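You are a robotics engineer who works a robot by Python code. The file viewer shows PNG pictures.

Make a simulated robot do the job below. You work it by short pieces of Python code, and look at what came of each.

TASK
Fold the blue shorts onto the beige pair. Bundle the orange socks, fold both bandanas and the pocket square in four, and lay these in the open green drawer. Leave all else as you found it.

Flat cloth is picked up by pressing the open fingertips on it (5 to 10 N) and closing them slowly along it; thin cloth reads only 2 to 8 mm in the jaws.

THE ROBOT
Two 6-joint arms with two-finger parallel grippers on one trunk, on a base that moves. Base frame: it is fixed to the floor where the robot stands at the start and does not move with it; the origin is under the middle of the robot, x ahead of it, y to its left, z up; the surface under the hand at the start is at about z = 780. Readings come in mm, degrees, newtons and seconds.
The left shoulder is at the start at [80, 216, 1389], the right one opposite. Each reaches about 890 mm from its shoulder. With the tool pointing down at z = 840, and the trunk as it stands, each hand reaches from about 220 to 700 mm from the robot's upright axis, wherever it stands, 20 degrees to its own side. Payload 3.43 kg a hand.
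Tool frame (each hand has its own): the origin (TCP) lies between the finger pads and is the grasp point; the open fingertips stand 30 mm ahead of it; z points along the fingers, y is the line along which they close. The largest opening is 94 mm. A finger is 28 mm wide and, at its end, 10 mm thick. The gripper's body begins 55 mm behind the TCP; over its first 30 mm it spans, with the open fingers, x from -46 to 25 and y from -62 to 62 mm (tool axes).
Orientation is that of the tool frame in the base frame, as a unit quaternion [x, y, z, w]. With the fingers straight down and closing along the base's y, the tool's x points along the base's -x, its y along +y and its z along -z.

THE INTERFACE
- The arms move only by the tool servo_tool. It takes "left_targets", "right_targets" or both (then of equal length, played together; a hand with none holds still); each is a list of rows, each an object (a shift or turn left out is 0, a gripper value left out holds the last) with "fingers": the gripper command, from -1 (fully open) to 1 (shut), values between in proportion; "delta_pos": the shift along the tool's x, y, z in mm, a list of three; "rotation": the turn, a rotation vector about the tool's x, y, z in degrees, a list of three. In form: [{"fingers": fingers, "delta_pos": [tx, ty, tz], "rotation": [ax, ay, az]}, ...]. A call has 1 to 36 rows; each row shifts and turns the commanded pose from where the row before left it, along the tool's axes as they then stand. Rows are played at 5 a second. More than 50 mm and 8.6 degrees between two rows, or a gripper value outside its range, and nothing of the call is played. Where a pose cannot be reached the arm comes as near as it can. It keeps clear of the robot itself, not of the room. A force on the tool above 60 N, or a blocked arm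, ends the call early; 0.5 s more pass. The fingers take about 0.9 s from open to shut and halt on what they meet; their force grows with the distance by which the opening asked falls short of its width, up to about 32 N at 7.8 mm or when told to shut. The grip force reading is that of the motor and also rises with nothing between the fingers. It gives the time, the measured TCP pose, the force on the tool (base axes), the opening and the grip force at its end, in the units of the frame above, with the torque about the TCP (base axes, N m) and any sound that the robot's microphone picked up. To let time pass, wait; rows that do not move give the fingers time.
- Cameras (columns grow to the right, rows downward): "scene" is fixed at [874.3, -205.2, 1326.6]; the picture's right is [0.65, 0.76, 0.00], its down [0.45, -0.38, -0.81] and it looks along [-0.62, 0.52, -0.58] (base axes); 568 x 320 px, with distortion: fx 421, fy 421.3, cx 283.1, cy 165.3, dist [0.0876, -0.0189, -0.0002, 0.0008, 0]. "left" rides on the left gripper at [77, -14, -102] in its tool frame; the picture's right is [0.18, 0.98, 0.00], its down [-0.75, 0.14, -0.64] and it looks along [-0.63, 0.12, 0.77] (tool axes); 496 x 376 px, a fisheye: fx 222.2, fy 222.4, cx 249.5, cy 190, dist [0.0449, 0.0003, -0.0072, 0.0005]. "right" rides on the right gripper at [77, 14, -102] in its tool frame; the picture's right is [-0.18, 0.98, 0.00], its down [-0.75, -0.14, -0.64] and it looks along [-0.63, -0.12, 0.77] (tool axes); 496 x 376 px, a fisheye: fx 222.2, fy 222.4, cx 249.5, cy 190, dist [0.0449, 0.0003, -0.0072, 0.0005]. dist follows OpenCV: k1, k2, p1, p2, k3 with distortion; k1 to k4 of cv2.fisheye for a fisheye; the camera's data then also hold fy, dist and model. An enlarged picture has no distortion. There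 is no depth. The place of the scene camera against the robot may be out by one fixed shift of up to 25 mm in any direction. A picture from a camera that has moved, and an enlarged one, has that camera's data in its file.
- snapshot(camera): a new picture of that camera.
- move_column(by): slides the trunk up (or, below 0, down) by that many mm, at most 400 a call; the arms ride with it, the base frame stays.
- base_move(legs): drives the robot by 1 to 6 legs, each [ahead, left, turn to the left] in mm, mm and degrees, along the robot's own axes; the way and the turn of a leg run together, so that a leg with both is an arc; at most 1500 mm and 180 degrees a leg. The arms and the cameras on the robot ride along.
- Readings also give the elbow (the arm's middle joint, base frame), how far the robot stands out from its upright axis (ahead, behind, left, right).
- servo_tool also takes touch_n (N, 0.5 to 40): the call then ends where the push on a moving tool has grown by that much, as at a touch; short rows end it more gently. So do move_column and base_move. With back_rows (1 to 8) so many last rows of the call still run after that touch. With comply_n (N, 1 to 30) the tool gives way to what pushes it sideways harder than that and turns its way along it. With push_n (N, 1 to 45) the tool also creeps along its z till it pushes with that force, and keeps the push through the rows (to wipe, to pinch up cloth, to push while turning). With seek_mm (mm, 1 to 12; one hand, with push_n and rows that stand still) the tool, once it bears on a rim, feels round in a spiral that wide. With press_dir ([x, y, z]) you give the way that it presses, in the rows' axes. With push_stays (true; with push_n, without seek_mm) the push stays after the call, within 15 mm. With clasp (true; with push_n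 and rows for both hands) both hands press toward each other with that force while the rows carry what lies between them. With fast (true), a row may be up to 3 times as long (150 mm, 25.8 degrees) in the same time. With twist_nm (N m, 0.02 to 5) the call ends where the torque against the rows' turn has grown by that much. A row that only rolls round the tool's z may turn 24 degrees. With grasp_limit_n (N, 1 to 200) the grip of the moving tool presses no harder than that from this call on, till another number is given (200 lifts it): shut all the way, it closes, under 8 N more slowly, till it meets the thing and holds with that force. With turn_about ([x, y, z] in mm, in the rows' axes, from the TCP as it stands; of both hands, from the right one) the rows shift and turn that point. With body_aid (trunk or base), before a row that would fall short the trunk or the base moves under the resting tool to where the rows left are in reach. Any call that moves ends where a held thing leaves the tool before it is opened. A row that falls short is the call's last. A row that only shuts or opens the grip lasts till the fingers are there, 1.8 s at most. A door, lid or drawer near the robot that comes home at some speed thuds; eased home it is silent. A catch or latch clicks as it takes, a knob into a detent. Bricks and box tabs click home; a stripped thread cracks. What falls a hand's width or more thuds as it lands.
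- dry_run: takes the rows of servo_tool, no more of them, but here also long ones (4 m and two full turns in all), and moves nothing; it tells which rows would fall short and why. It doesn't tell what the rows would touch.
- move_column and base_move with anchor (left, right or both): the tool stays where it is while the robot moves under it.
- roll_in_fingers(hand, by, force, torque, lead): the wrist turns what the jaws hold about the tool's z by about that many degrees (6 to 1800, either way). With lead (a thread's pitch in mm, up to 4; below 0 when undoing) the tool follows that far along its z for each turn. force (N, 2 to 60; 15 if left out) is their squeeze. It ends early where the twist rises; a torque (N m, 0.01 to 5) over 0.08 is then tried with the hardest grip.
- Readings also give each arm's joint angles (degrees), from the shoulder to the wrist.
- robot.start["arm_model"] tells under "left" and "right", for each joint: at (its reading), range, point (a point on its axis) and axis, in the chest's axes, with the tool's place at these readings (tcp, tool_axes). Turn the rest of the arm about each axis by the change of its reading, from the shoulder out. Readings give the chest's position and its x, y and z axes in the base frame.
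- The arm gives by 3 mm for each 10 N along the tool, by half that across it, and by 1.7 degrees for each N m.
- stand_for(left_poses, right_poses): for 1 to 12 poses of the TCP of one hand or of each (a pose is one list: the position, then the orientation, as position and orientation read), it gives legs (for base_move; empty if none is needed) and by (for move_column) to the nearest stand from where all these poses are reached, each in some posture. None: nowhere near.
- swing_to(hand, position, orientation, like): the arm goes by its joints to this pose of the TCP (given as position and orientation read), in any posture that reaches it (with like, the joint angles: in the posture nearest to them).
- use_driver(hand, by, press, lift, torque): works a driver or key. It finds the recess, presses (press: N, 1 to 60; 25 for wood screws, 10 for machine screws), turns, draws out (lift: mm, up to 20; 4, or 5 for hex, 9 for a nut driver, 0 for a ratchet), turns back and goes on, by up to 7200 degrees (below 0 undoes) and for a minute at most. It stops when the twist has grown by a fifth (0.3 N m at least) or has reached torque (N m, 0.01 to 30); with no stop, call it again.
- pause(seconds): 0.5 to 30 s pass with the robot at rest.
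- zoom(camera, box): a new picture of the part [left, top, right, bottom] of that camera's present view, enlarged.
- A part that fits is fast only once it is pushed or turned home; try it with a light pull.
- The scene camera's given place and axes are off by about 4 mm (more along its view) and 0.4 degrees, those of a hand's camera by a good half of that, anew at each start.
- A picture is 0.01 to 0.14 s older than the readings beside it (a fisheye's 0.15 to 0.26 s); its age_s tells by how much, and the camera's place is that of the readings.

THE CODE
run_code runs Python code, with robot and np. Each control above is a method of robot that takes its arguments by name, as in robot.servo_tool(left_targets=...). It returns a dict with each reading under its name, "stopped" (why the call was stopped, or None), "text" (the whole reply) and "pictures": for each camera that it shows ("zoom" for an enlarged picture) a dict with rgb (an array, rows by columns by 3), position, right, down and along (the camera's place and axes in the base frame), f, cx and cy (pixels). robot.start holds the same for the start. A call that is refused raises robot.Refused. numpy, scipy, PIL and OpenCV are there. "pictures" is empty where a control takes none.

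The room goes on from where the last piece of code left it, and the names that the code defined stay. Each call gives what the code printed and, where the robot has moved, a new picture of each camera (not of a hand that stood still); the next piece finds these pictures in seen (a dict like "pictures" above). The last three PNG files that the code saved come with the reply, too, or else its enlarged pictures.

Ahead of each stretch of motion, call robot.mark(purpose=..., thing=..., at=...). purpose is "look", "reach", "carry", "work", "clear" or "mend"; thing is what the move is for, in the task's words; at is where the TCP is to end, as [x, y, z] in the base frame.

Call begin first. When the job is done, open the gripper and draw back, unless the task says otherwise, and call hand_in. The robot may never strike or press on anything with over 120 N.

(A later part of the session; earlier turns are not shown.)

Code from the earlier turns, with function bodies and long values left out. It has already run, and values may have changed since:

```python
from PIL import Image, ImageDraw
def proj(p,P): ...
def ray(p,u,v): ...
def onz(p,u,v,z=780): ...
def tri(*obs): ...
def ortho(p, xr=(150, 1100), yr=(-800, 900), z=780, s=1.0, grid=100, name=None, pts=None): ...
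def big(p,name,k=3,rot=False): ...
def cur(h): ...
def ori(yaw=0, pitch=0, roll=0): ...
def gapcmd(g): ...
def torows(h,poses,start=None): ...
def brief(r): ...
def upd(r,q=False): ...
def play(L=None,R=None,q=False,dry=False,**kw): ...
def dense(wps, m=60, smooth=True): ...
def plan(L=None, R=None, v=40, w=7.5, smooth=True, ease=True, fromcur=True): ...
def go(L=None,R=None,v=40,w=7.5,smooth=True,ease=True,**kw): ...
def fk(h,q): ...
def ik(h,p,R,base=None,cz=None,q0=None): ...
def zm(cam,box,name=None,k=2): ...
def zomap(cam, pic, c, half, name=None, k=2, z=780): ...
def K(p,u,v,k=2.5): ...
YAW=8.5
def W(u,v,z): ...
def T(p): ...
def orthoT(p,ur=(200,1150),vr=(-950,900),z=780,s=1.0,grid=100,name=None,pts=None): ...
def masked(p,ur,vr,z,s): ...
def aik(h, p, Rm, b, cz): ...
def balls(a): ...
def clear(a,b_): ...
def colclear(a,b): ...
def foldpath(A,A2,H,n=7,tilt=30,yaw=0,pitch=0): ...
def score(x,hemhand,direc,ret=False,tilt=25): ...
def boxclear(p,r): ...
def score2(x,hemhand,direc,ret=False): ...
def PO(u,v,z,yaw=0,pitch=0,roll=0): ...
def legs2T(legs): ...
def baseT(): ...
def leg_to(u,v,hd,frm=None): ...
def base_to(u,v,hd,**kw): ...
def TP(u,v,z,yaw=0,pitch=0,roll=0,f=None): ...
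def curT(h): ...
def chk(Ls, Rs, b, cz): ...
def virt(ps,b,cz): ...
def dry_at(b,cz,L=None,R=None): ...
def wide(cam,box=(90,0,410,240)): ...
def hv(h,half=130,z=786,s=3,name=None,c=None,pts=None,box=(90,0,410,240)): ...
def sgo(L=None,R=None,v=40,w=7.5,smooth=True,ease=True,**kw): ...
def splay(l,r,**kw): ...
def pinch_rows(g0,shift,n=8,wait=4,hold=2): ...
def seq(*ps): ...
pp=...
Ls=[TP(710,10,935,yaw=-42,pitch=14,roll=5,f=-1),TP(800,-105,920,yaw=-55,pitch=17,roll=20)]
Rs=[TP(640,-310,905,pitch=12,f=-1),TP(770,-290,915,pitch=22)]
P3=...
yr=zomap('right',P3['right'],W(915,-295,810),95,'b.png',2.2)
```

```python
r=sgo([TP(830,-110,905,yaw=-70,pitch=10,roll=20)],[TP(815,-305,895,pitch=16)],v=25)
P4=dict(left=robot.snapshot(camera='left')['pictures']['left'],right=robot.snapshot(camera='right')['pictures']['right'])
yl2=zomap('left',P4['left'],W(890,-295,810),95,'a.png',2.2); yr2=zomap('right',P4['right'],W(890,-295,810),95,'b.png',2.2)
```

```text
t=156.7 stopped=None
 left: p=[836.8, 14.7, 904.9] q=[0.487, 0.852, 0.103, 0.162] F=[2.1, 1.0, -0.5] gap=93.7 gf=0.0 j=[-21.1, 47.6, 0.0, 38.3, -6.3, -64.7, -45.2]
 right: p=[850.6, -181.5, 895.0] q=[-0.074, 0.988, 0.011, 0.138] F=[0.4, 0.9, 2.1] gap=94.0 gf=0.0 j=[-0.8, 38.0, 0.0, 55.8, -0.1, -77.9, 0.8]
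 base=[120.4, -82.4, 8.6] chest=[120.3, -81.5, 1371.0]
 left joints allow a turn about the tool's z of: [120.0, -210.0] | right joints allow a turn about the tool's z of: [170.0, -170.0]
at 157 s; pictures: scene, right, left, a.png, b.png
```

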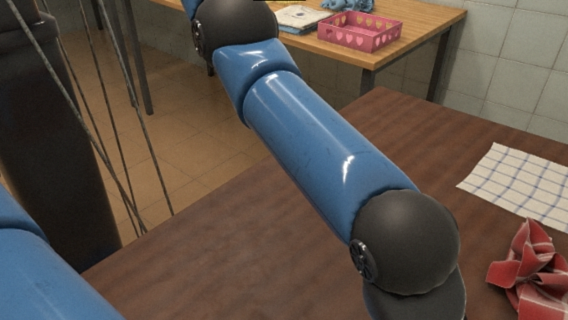

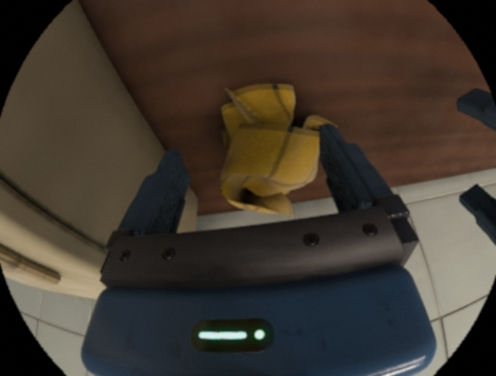

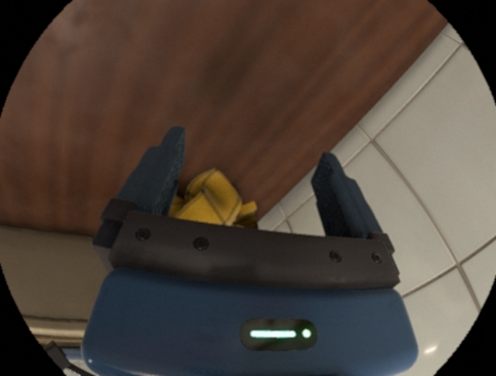

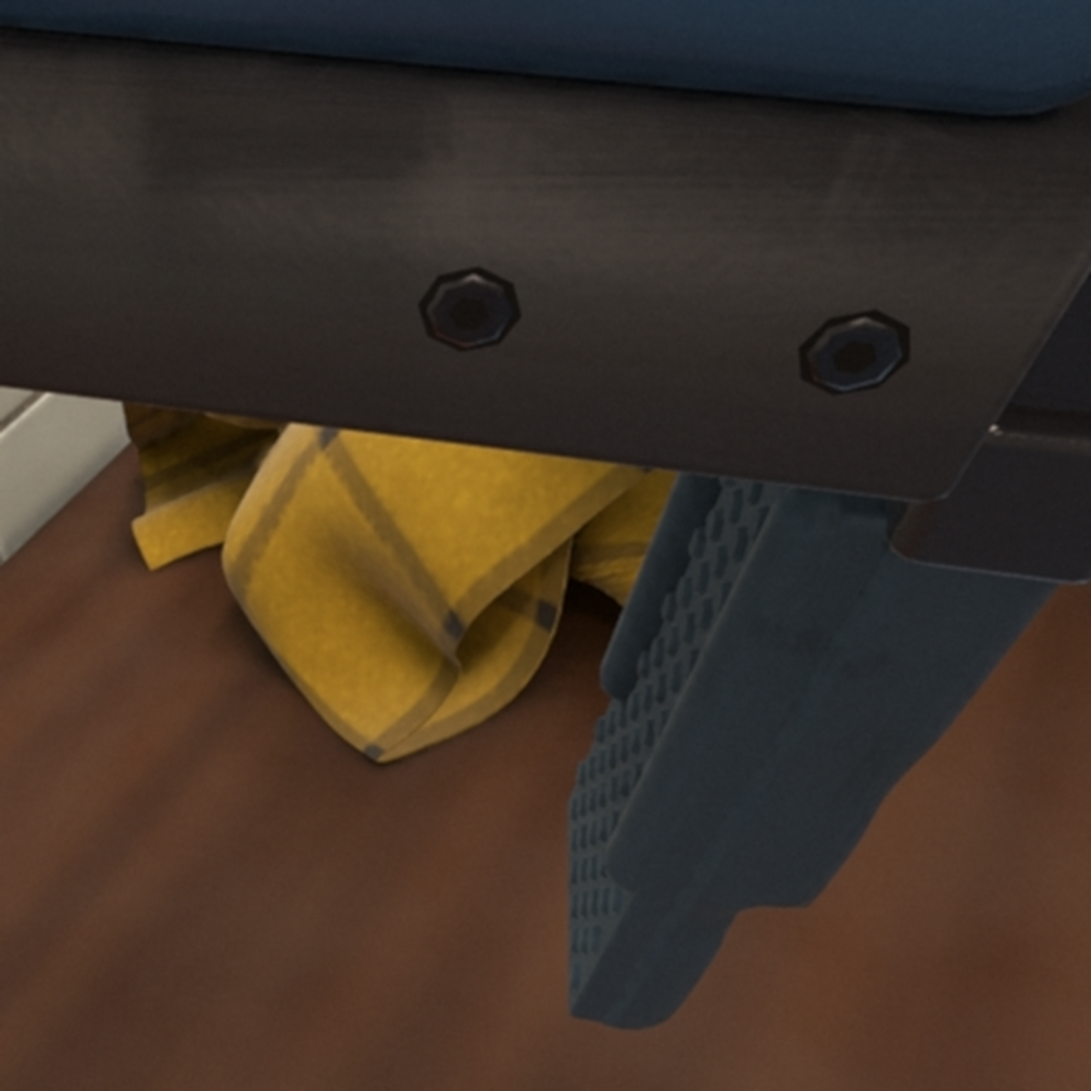

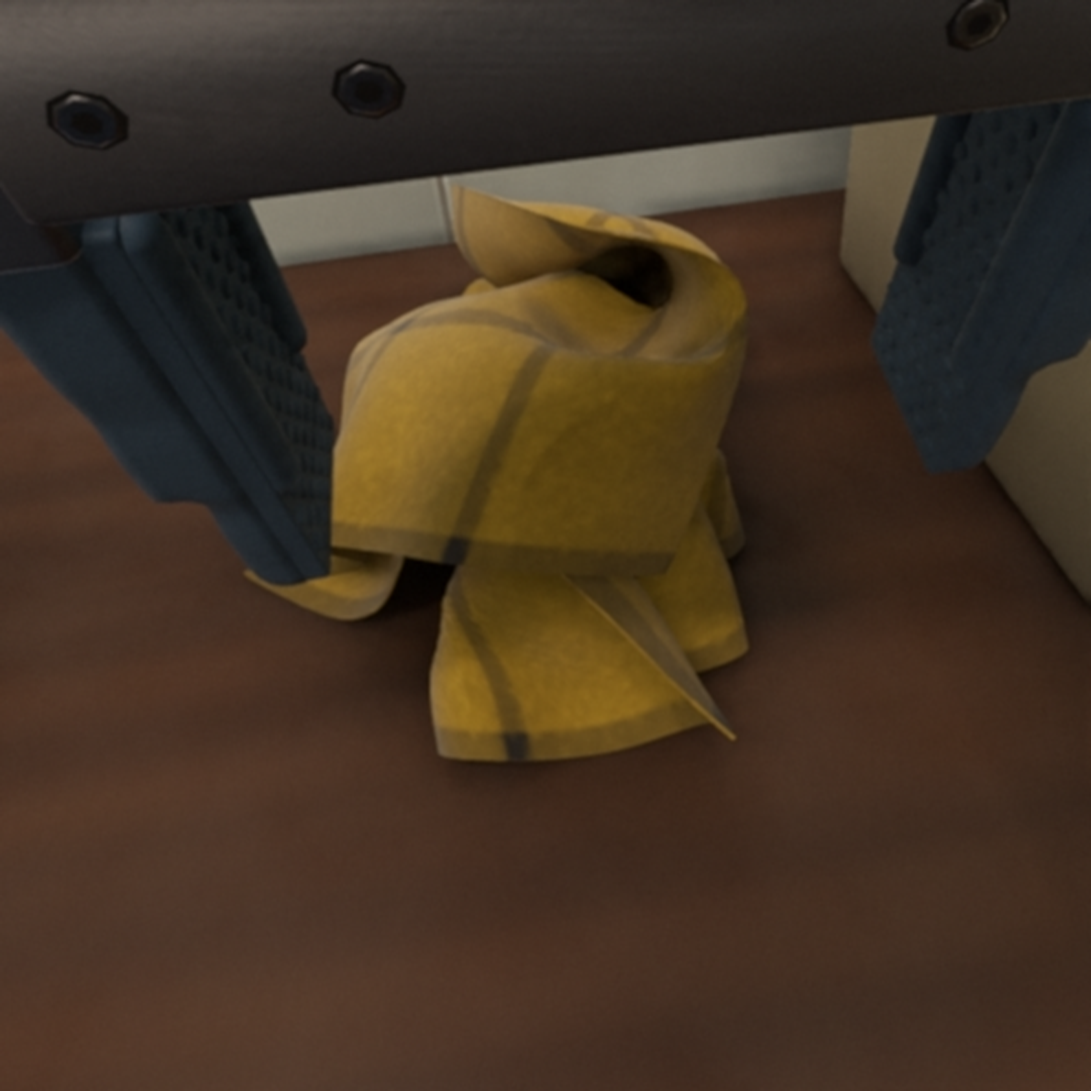

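```python
def KR(p,u,v,k=2.2):
    H,Wd=p['rgb'].shape[:2]; return (p,Wd-1-((u+.5)/k-.5),H-1-((v+.5)/k-.5))
def triT(*o):
    X,res=tri(*o); return T(X),res
for n,a,b in (('A',(697,678),(668,573)),('Btip',(776,852),(735,740)),('Bupper',(580,672),(566,577)),('Blower',(662,682),(633,580)),('cross1',(455,640),(455,550)),('bl',(430,888),(437,755)),('br',(789,777),(747,650)),('cross2',(525,875),(516,746)),('far',(428,262),(454,186))):
    print(n,triT(KR(yr,*a),KR(yr2,*b)))
zm('right',[205,75,275,145],'a.png',2)
```

```text
A (array([ 839.5, -313.9,  808.9]), array([0.2, 0.2]))
Btip (array([ 804.6, -319.1,  800.4]), array([0.2, 0.2]))
Bupper (array([ 834.6, -291.5,  819.9]), array([0.1, 0.1]))
Blower (array([ 835.8, -306. ,  813.3]), array([0.6, 0.6]))
cross1 (array([ 840.1, -270. ,  827.4]), array([0.2, 0.2]))
bl (array([ 820.6, -259.5,  788.6]), array([0., 0.]))
br (array([ 831.9, -330. ,  786.8]), array([0.1, 0.1]))
cross2 (array([ 817.5, -276.5,  791. ]), array([0.2, 0.2]))
far (array([ 976.1, -274.8,  841.4]), array([0.3, 0.3]))
at 157 s; pictures: a.png
```

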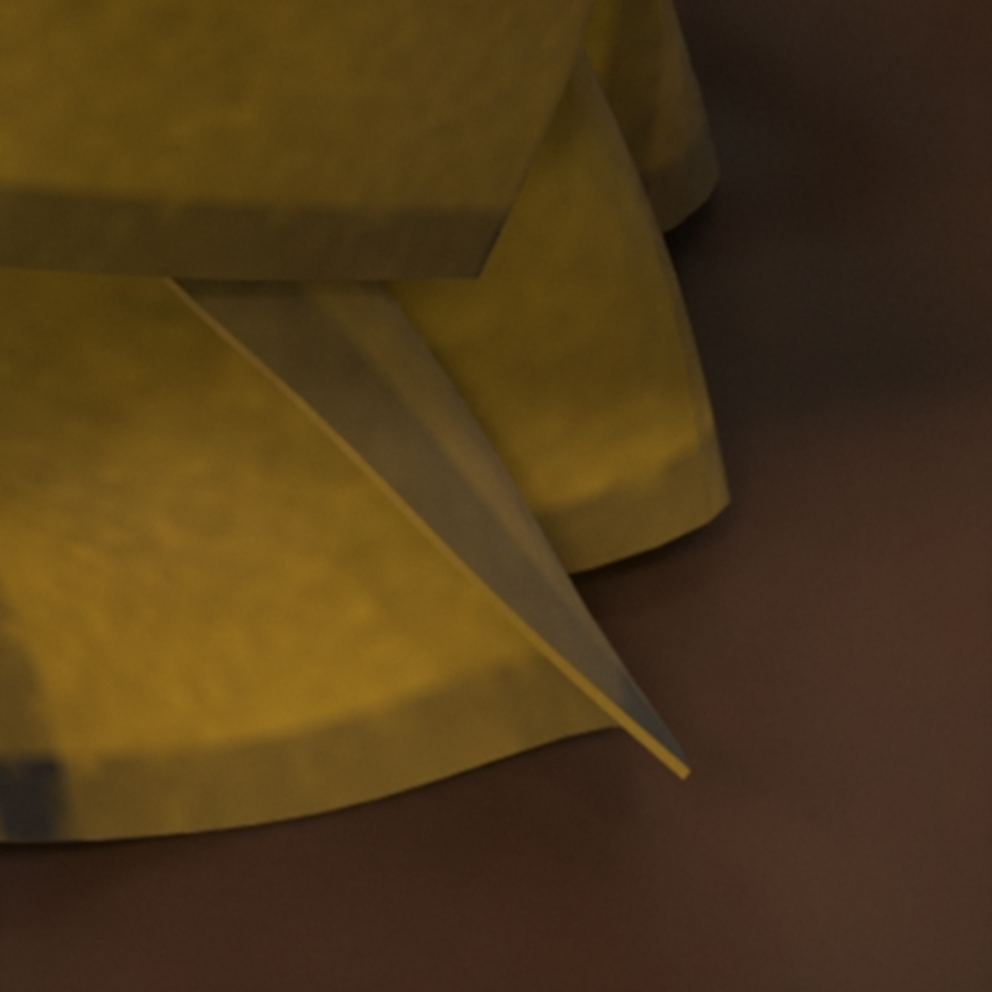

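```python
print([T(onz(*KR(yr2,u,v),780)) for u,v in((841,262),(1088,607))])
def tipTP(u,v,z,yaw=0,pitch=0,roll=0,back=0,f=None):
    R=ori(YAW+yaw,pitch,roll); return (W(u,v,z)-(30+back)*R.apply([0,0,1]),R,f)
def bodypts(q):
    c=np.array([[x,y,z] for x in(-46,25) for y in(-66,66) for z in(-55,-125)]); return np.array([T(q[0]+q[1].apply(p)) for p in c])
k=dict(yaw=18,pitch=28,roll=-8)
print(bodypts(tipTP(812,-313,793,**k))[:,1].min(),bodypts(tipTP(812,-313,793,back=40,**k))[:,1].min())
robot.mark(purpose='reach',thing='yellow bandana',at=[float(x) for x in tipTP(812,-313,793,**k)[0]])
Rs=[tipTP(812,-313,793,back=45,f=gapcmd(30),**k),tipTP(812,-313,793,back=25,**k)]
Ls=[TP(790,-80,915,yaw=-60,pitch=10,roll=15),TP(750,-60,925,yaw=-50,pitch=12,roll=10)]
r=sgo(Ls,Rs,v=22)
zm('right',[190,80,320,200],'a.png',2)
```

```text
[array([ 992.4, -415.5,  780. ]), array([ 830.1, -415.6,  780. ])]
-385.1 -385.5
t=158.6 stopped=None
 left: p=[750.6, 51.1, 924.5] q=[0.343, 0.929, 0.044, 0.127] F=[2.4, 1.1, 0.0] gap=93.7 gf=0.1 j=[-18.3, 31.1, 0.0, 73.1, -2.3, -88.9, -31.0]
 right: p=[822.9, -193.5, 841.2] q=[-0.204, 0.946, -0.013, 0.25] F=[0.6, 0.6, 1.3] gap=29.7 gf=0.1 j=[0.1, 23.9, 0.0, 66.6, 0.5, -61.6, -16.0]
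 base=[120.4, -82.4, 8.6] chest=[120.7, -81.5, 1371.0]
 left joints allow a turn about the tool's z of: [140.0, -200.0] | right joints allow a turn about the tool's z of: [180.0, -150.0]
at 159 s; pictures: scene, right, left, a.png
```

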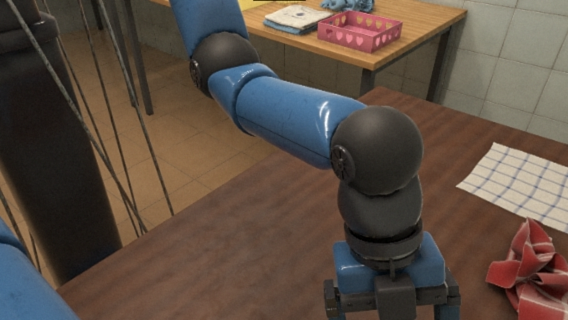

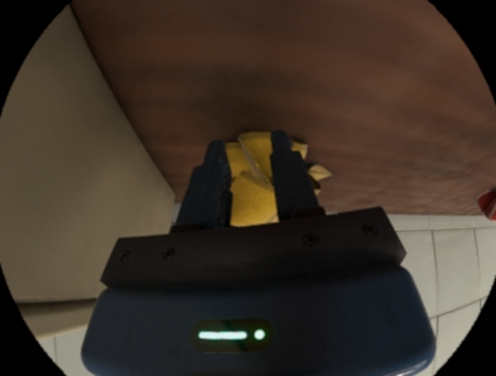

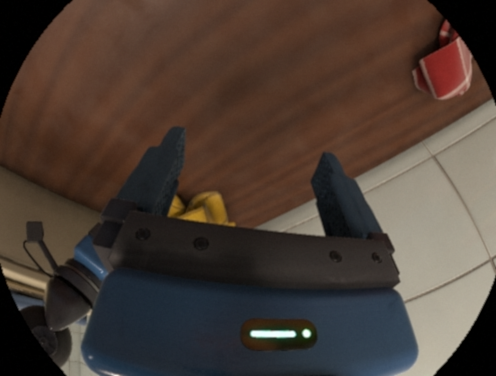

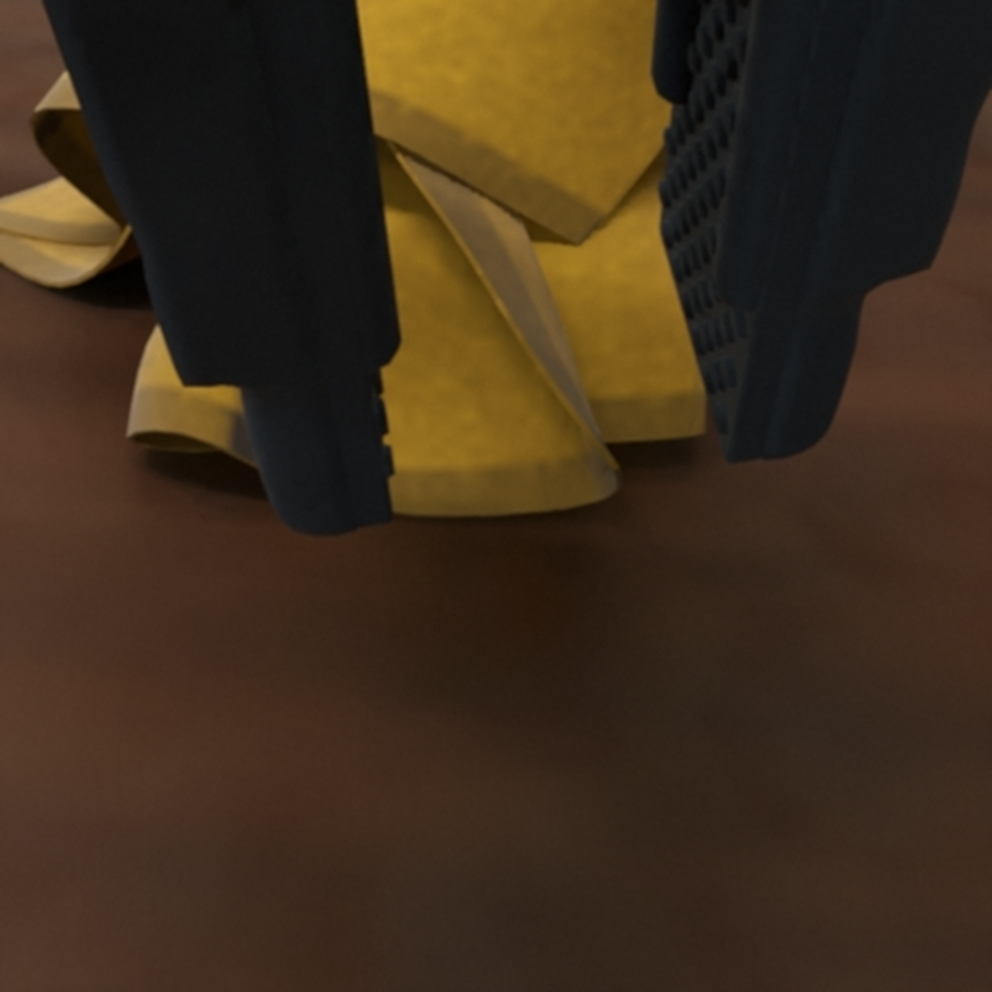

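```python
k=dict(yaw=18,pitch=28,roll=-8)
r=sgo(None,[tipTP(812,-313,791,**k)],v=14,q=True)
r=upd(robot.servo_tool(right_targets=[{'fingers':gapcmd(20)},{'fingers':gapcmd(10)},{'fingers':1.0},{'fingers':1.0}]))
zm('right',[190,80,320,200],'a.png',1.6)
robot.mark(purpose='work',thing='yellow bandana',at=[float(x) for x in W(700,-270,900)])
r=sgo(None,[TP(775,-310,845,yaw=15,pitch=28,roll=-5),TP(700,-270,900,yaw=10,pitch=28)],v=25)
zm('right',[130,40,380,230],'b.png',2)
```

```text
t=166.0 stopped=None
 left: p=[750.7, 51.3, 924.5] q=[0.343, 0.929, 0.044, 0.128] F=[1.8, 1.4, -0.7] gap=93.7 gf=0.2 j=[-18.3, 31.1, 0.0, 73.2, -2.3, -88.8, -31.1]
 right: p=[835.5, -191.8, 816.9] q=[-0.206, 0.945, -0.009, 0.253] F=[1.7, 0.2, 1.7] gap=1.9 gf=8.6 j=[0.3, 27.2, 0.0, 56.9, 1.2, -54.8, -16.8]
 base=[120.4, -82.4, 8.6] chest=[120.6, -81.5, 1371.0]
 right joints allow a turn about the tool's z of: [190.0, -150.0]
t=167.9 stopped=None
 left: p=[750.7, 51.3, 924.5] q=[0.343, 0.929, 0.044, 0.128] F=[2.0, 1.4, -0.8] gap=93.7 gf=0.1 j=[-18.3, 31.1, 0.0, 73.2, -2.3, -88.8, -31.1]
 right: p=[731.8, -163.7, 900.9] q=[-0.155, 0.958, 0.039, 0.237] F=[1.9, 0.2, 2.0] gap=1.9 gf=8.8 j=[-3.7, 10.9, 0.0, 96.6, 3.1, -79.8, -6.0]
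 base=[120.4, -82.4, 8.6] chest=[120.7, -81.5, 1371.0]
 right joints allow a turn about the tool's z of: [170.0, -160.0]
at 168 s; pictures: scene, right, a.png, b.png
```

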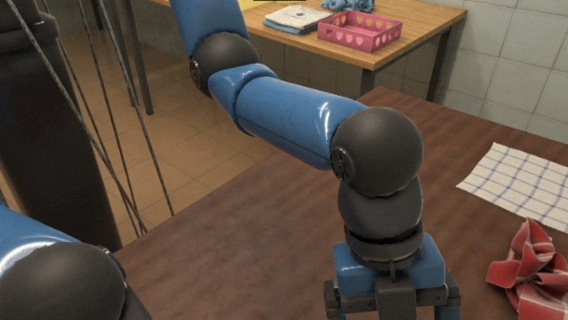

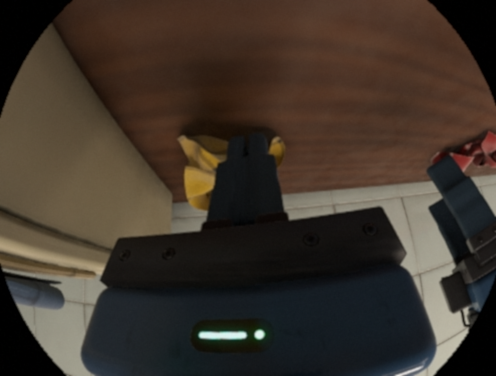

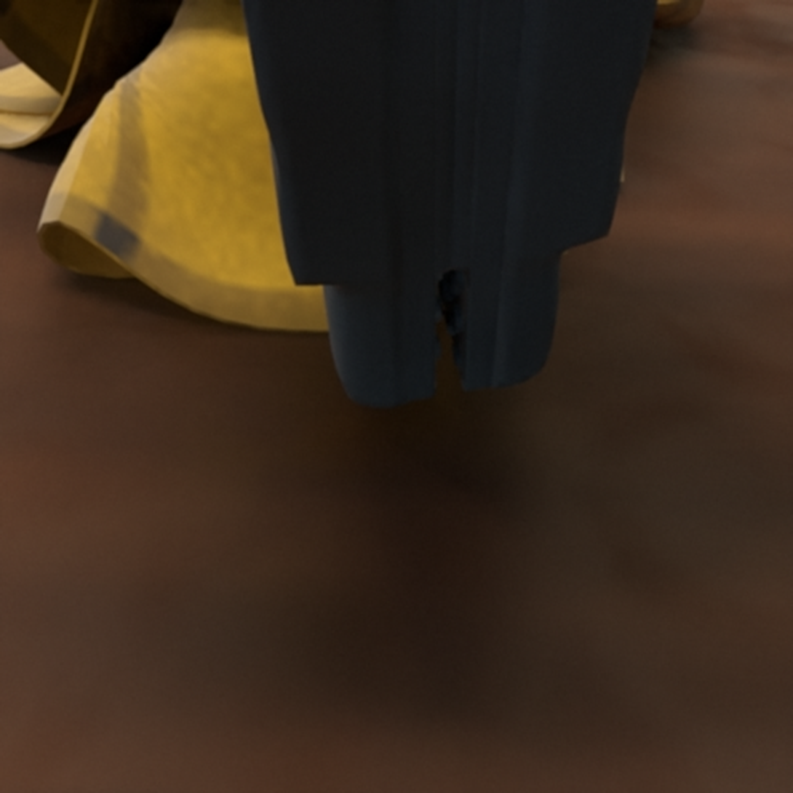

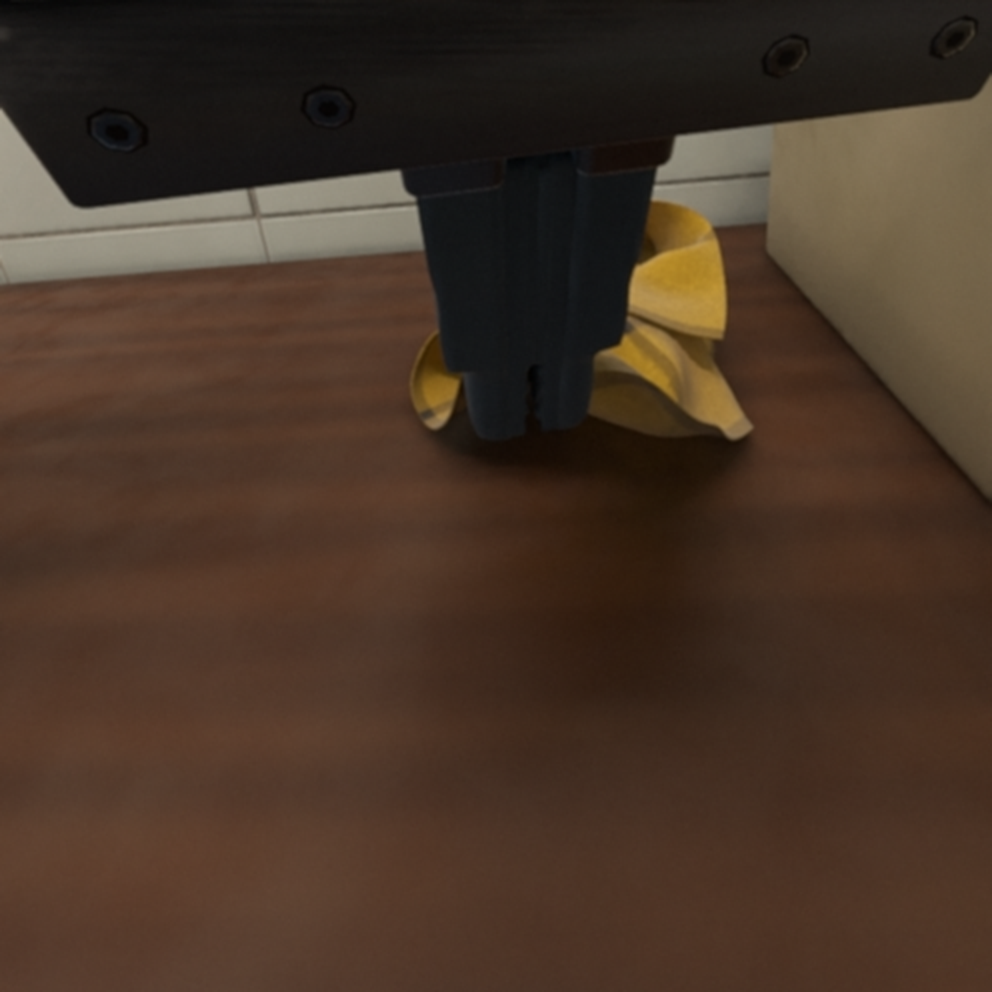

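```python
robot.mark(purpose='work',thing='yellow bandana',at=[float(x) for x in W(600,-50,1215)])
upd(robot.move_column(by=129),q=True)
Ls=[TP(620,110,1020,yaw=-50,pitch=25),TP(500,190,980,yaw=-55,pitch=40)]; Rs=[TP(640,-180,1120,yaw=15,pitch=36),TP(600,-50,1215,yaw=20,pitch=45)]
chk(Ls,Rs,baseT(),1500)
r=sgo(Ls,Rs,v=30); robot.pause(seconds=1.0)
S1=zm('scene',[250,0,520,300],'a.png',2.2); L1p=zm('left',[100,30,400,240],'b.png',2)
```

```text
L [ 620.  110. 1020.] [ 9. 11. 97. 94.] vio 0 R [ 640. -180. 1120.] [ 17.  11. 113.  87.] vio 0 arm-arm 200 col 70 box 180
L [500. 190. 980.] [ 37.  -3. 100.  97.] vio 0 R [ 600.  -50. 1215.] [ 38.  17. 120.  94.] vio 0 arm-arm 227 col 43 box 215
t=173.9 stopped=None
 left: p=[466.7, 261.5, 980.3] q=[0.372, 0.863, -0.134, 0.315] F=[1.8, 0.2, -1.5] gap=93.7 gf=0.1 j=[37.2, -9.2, 0.0, 106.2, 40.3, -96.6, -87.4]
 right: p=[600.3, 39.2, 1215.6] q=[-0.226, 0.897, 0.094, 0.368] F=[1.3, 0.0, 0.9] gap=1.9 gf=8.6 j=[-37.8, 11.6, 0.0, 126.0, -12.5, -94.3, 12.1]
 base=[120.4, -82.4, 8.6] chest=[120.4, -81.2, 1499.6]
 left joints allow a turn about the tool's z of: [80.0, -260.0] | right joints allow a turn about the tool's z of: [160.0, -180.0]
at 176 s; pictures: scene, right, left, a.png, b.png
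```

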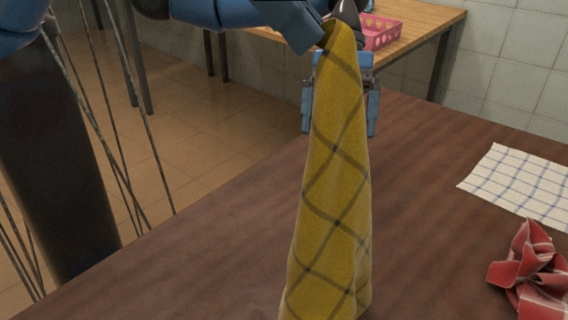

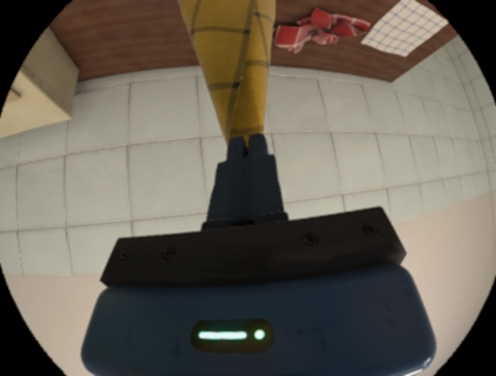

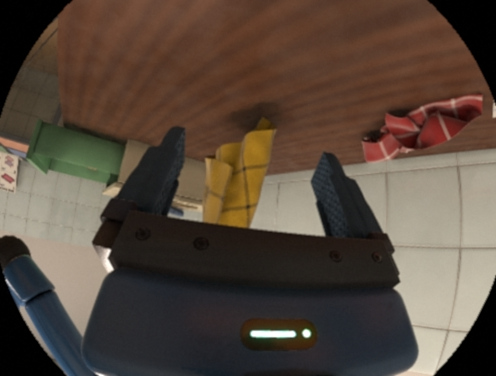

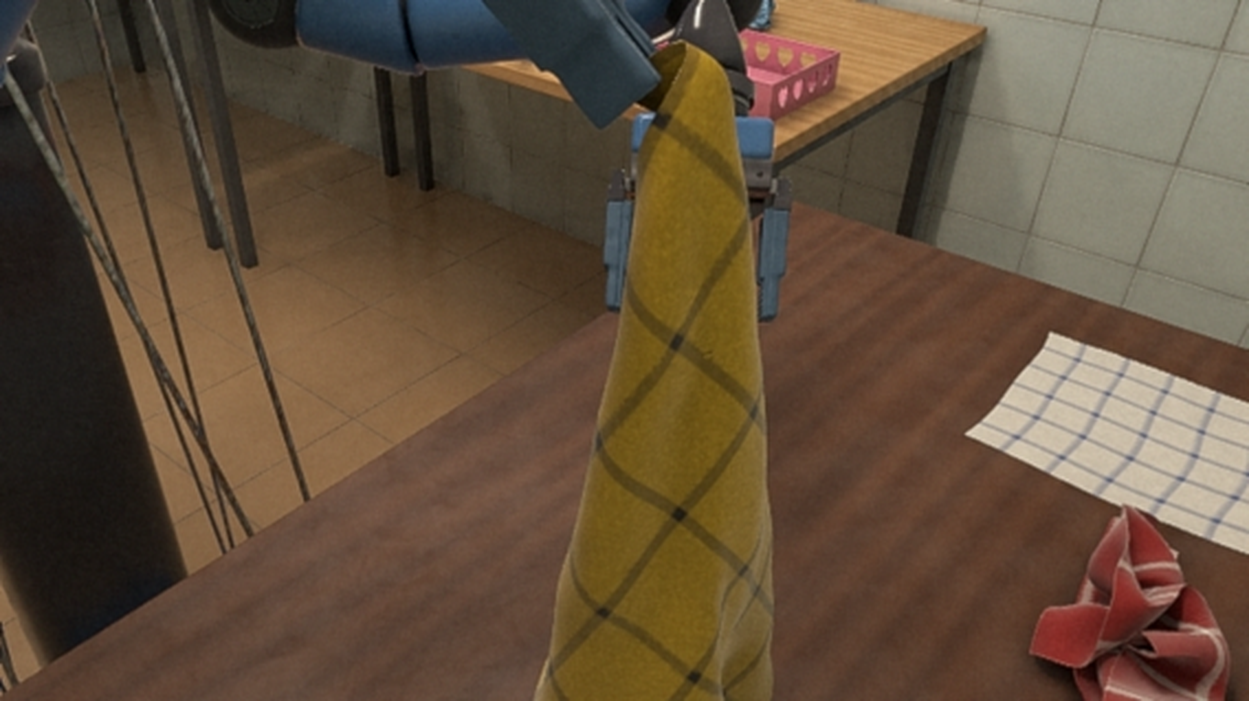

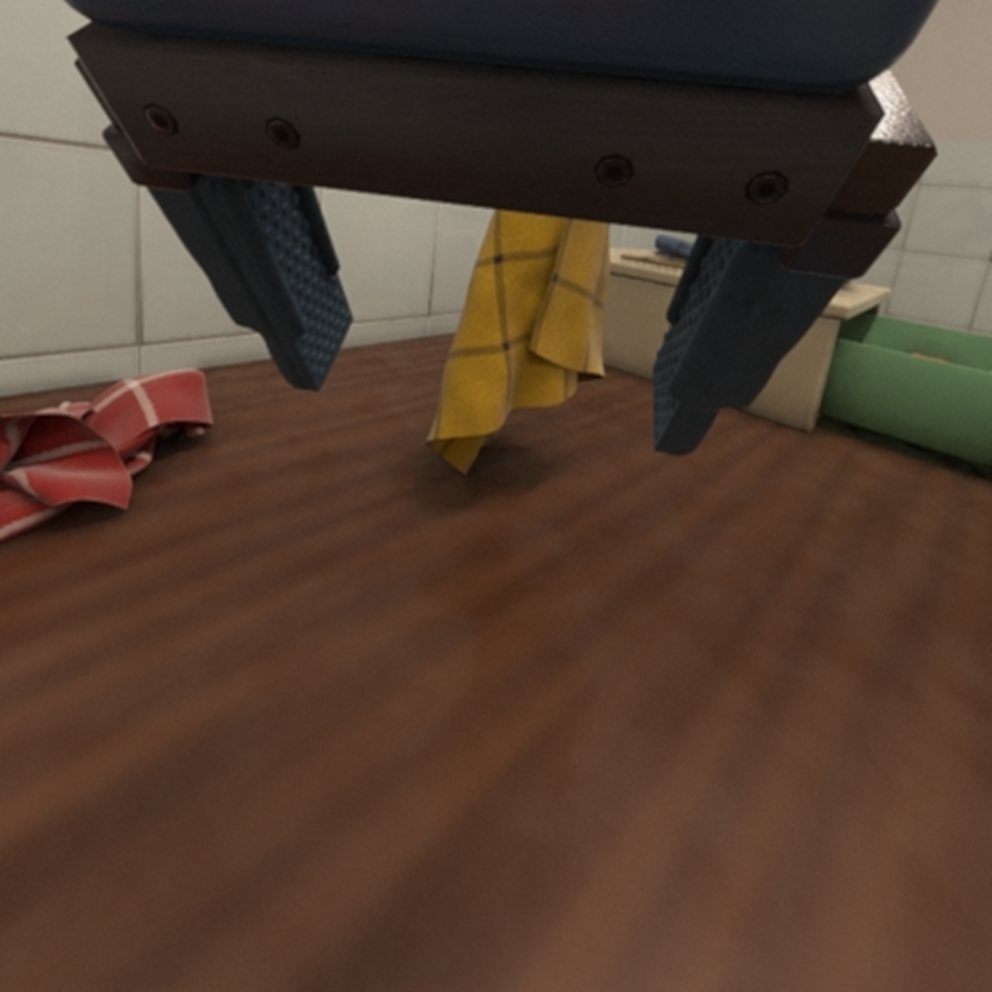

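```python
L1p=zm('left',[190,110,300,230],'a.png',2); R1p=zm('right',[150,0,330,150],'b.png',2)
pr=robot.snapshot(camera='right')['pictures']['right']
print(proj(pr,[W(620,-40,900)]),T(pr['position']))
R1w=zm('right',[60,0,440,100],'c.png',2)
```

```text
(array([[221.19192137, -50.73948233]]), array([ True])) [ 475.7  -78.9 1233.9]
at 178 s; pictures: a.png, b.png, c.png
```

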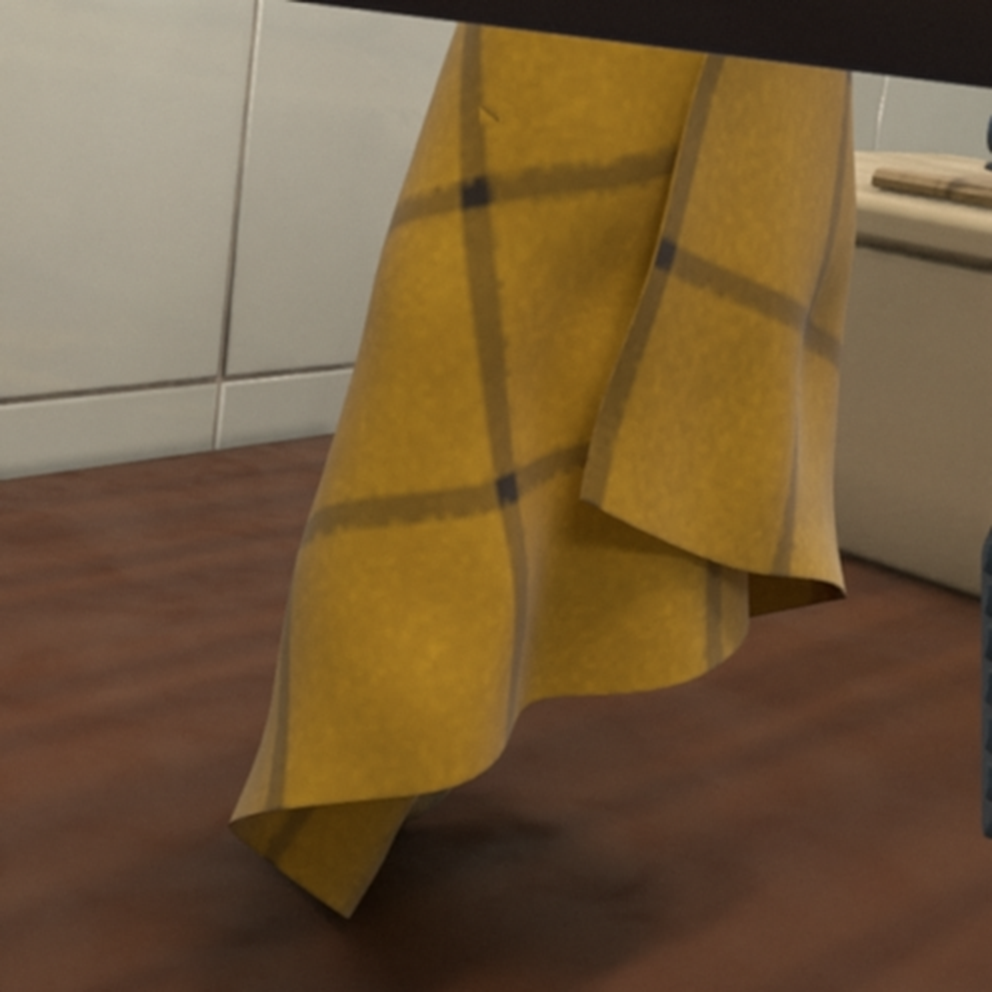

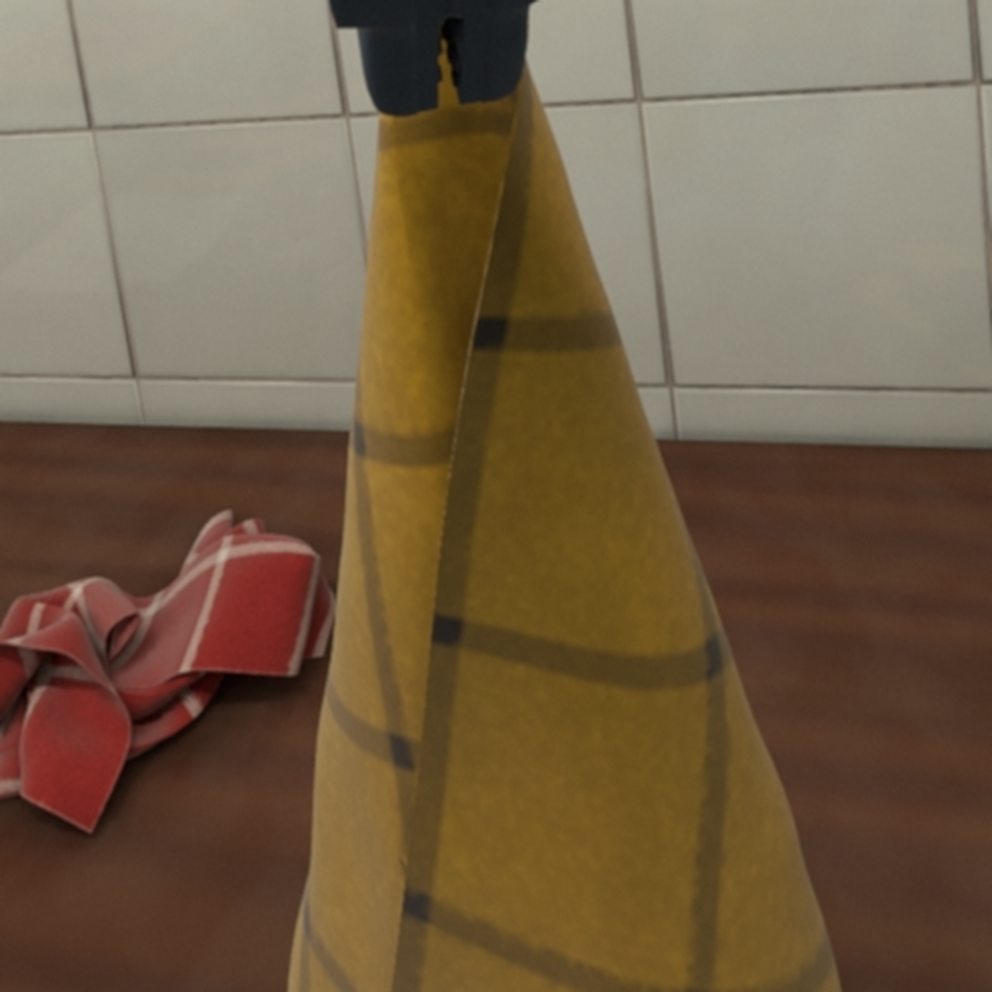

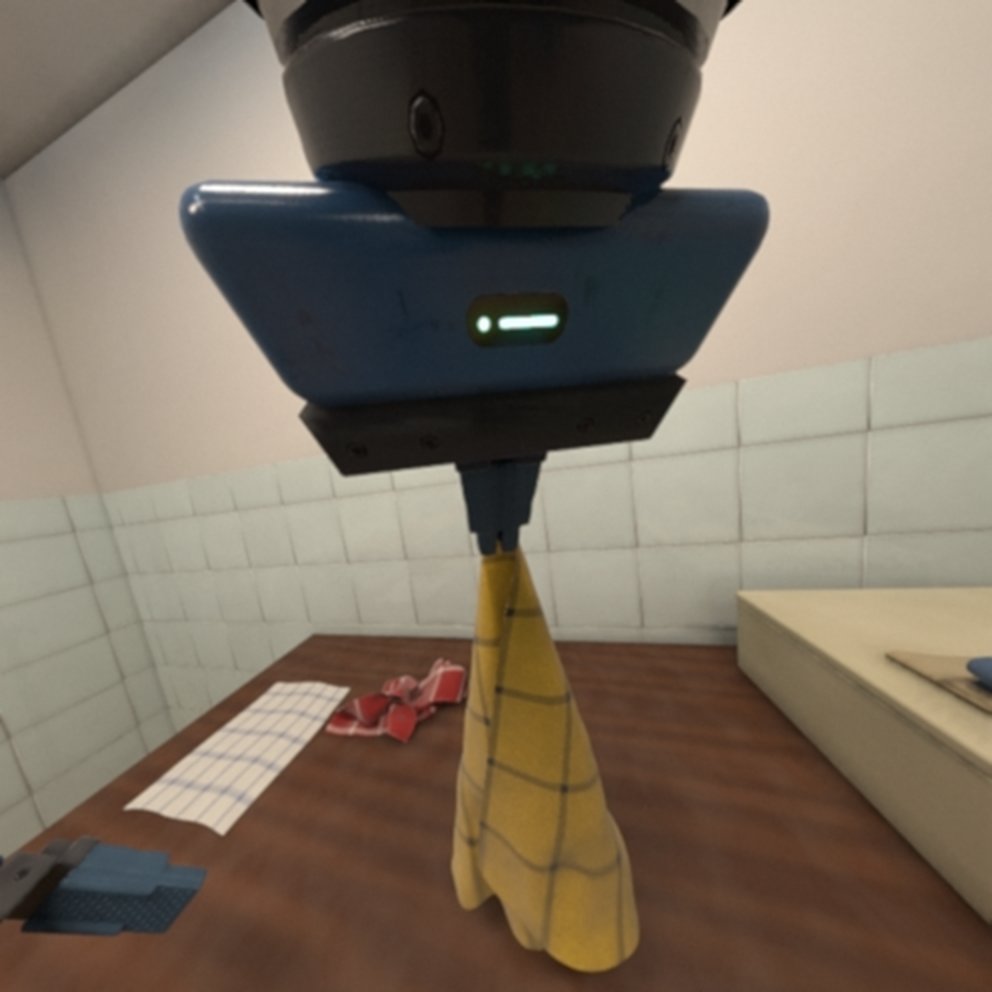

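```python
print('cross',triT(KR(L1p,665,252,2),KR(R1w,484,824,2)))
print('cross2',triT(KR(L1p,805,322,2),KR(R1w,553,868,2)))
im=Image.fromarray(R1w['rgb']).rotate(180).crop((210,380,330,496)).resize((960,928),Image.LANCZOS); im.save('a.png')
zz=zm('right',[0,0,160,130]); orthoT(zz,(480,950),(-840,-380),z=960,s=1.8,grid=50,name='b.png'); big(zz,'c.png',2,True)
```

```text
cross (array([616.7,  -2. , 963.5]), array([1.3, 1.3]))
cross2 (array([612.3, -52.7, 947.2]), array([1.6, 1.6]))
at 178 s; pictures: a.png, b.png, c.png
```

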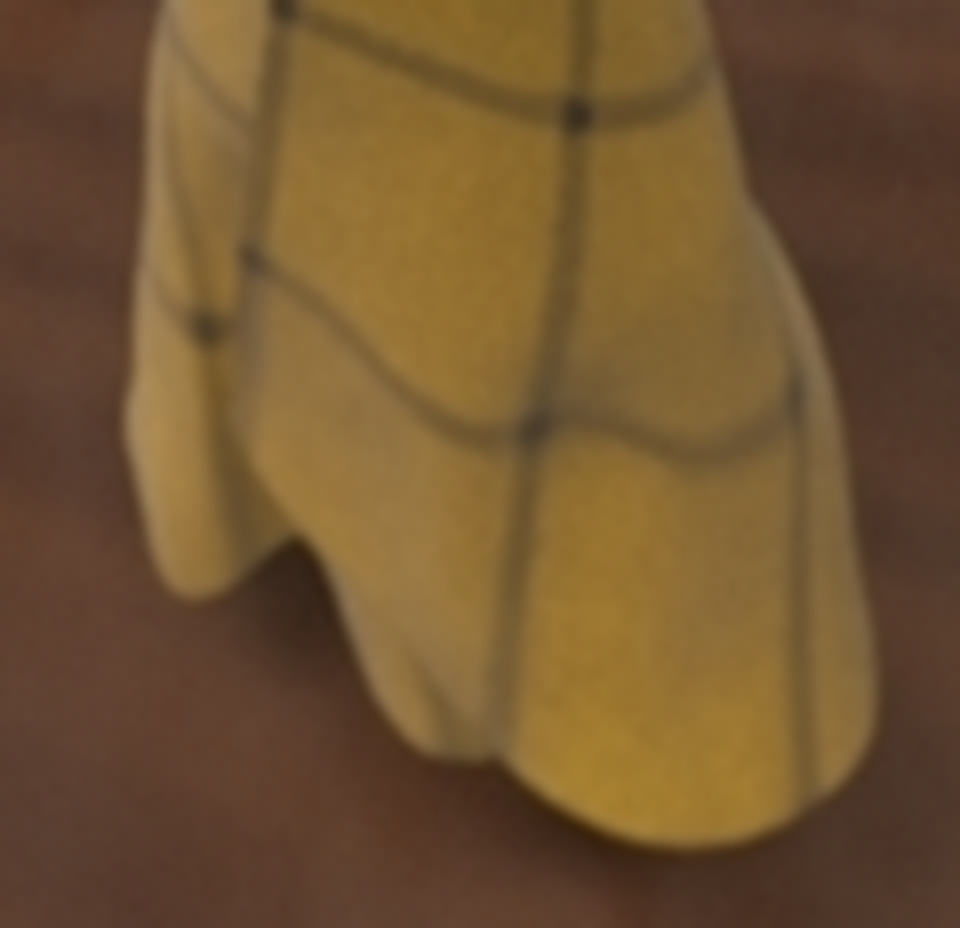

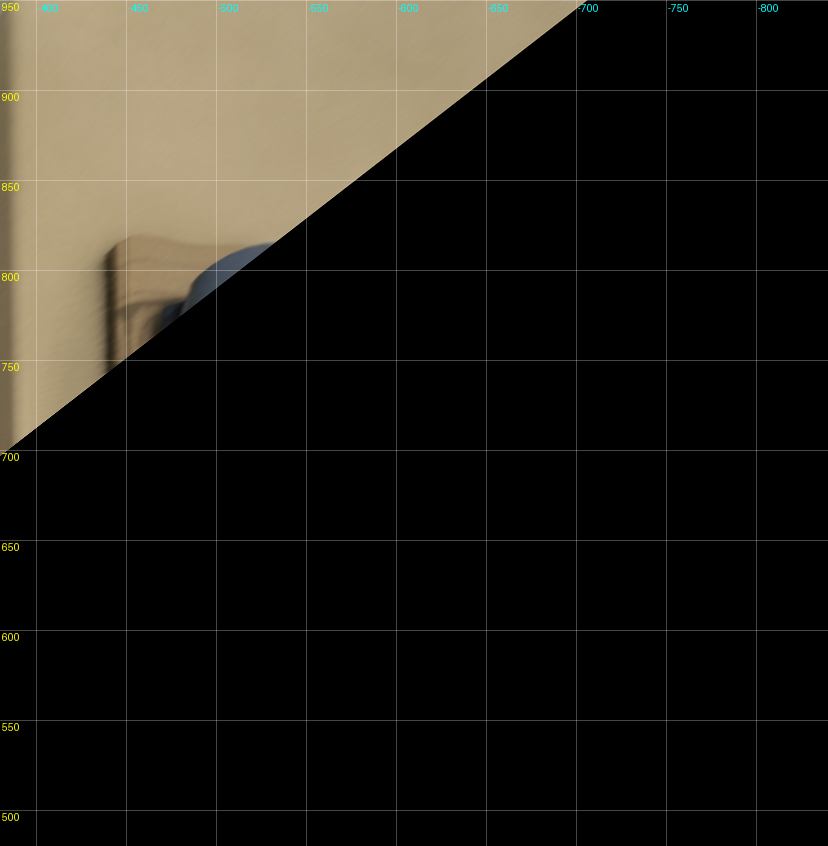

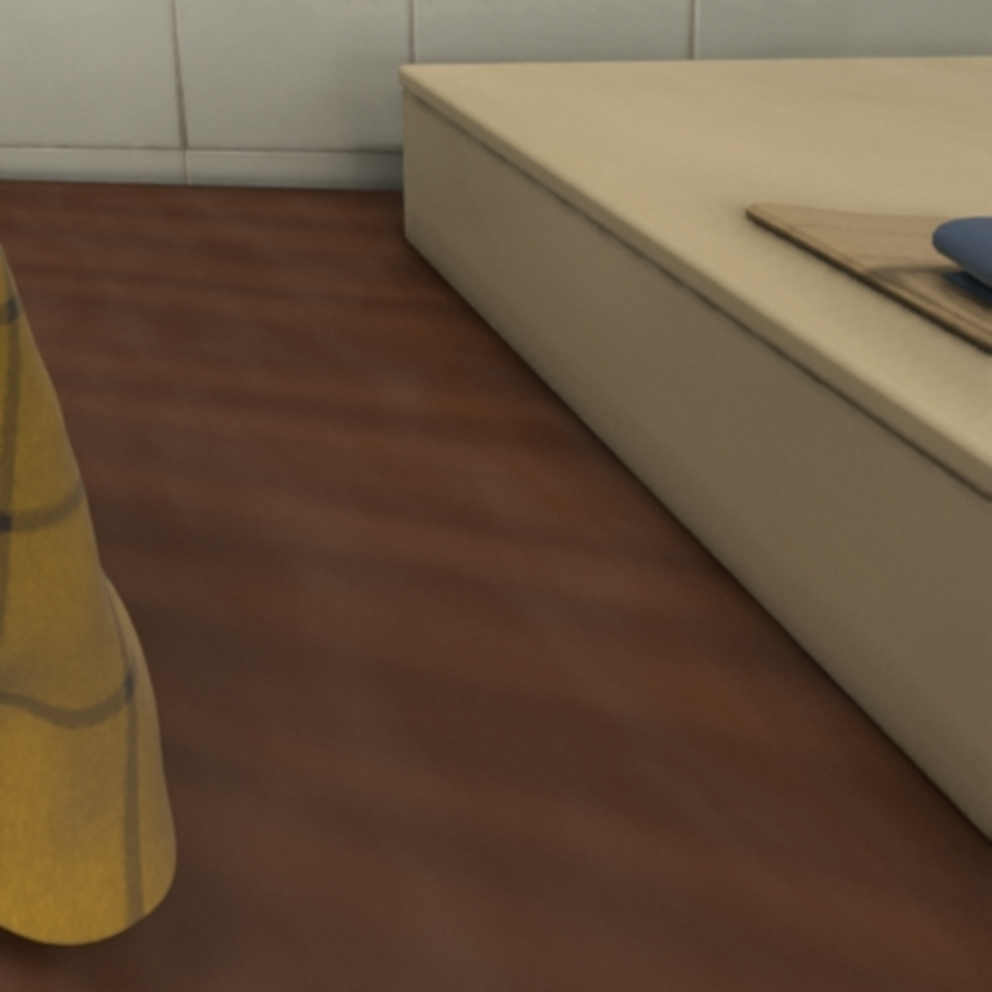

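```python
C=triT(KR(L1p,580,497,2),KR(R1w,478,867.5,2)); print('corner',C)
print('bottom edge',triT(KR(L1p,783,575,2),KR(R1w,544.3,948.8,2)))
print('inner a',triT(KR(L1p,473,192,2),KR(R1w,471.3,842,2)))
print('inner b',triT(KR(L1p,507,488,2),KR(R1w,471.3,842,2)))
print('tip R',T(cur('right')[0]+30*cur('right')[1].apply([0,0,1])))
```

```text
corner (array([619.3,  11.2, 913.4]), array([1.6, 1.6]))
bottom edge (array([601.8, -41. , 894.1]), array([1.1, 1.1]))
inner a (array([626.2,  20.1, 961.8]), array([21.7, 21.7]))
inner b (array([630.8,  20.8, 913.4]), array([1.3, 1.3]))
tip R [ 619.3  -42.8 1194.3]
at 178 s; pictures: none, as the robot has not moved
```

```python
kk=dict(yaw=-82,pitch=60)
robot.mark(purpose='reach',thing='yellow bandana',at=[float(x) for x in tipTP(610,-8,918,**kk)[0]])
Ls=[TP(560,140,975,yaw=-72,pitch=52,f=gapcmd(34)),tipTP(608,-8,918,back=50,**kk)]
r=sgo(Ls,None,v=28)
L2p=zm('left',[200,90,320,210],'a.png',2); R2w=zm('right',[60,0,440,100])
Image.fromarray(R2w['rgb']).rotate(180).crop((170,370,330,496)).resize((1120,882),Image.LANCZOS).save('b.png')
```

```text
t=179.7 stopped=None
 left: p=[582.6, 148.4, 958.6] q=[0.517, 0.694, -0.298, 0.402] F=[1.8, -0.1, -1.3] gap=33.5 gf=0.1 j=[17.2, 9.5, 0.0, 71.3, 59.1, -93.1, -102.6]
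 right: p=[600.7, 39.2, 1215.0] q=[-0.226, 0.897, 0.095, 0.367] F=[1.5, 0.6, 1.2] gap=1.9 gf=8.8 j=[-37.7, 11.5, 0.0, 126.0, -12.4, -94.1, 12.1]
 base=[120.4, -82.4, 8.6] chest=[120.7, -81.4, 1499.6]
 left joints allow a turn about the tool's z of: [70.0, -270.0]
at 180 s; pictures: scene, left, a.png, b.png
```

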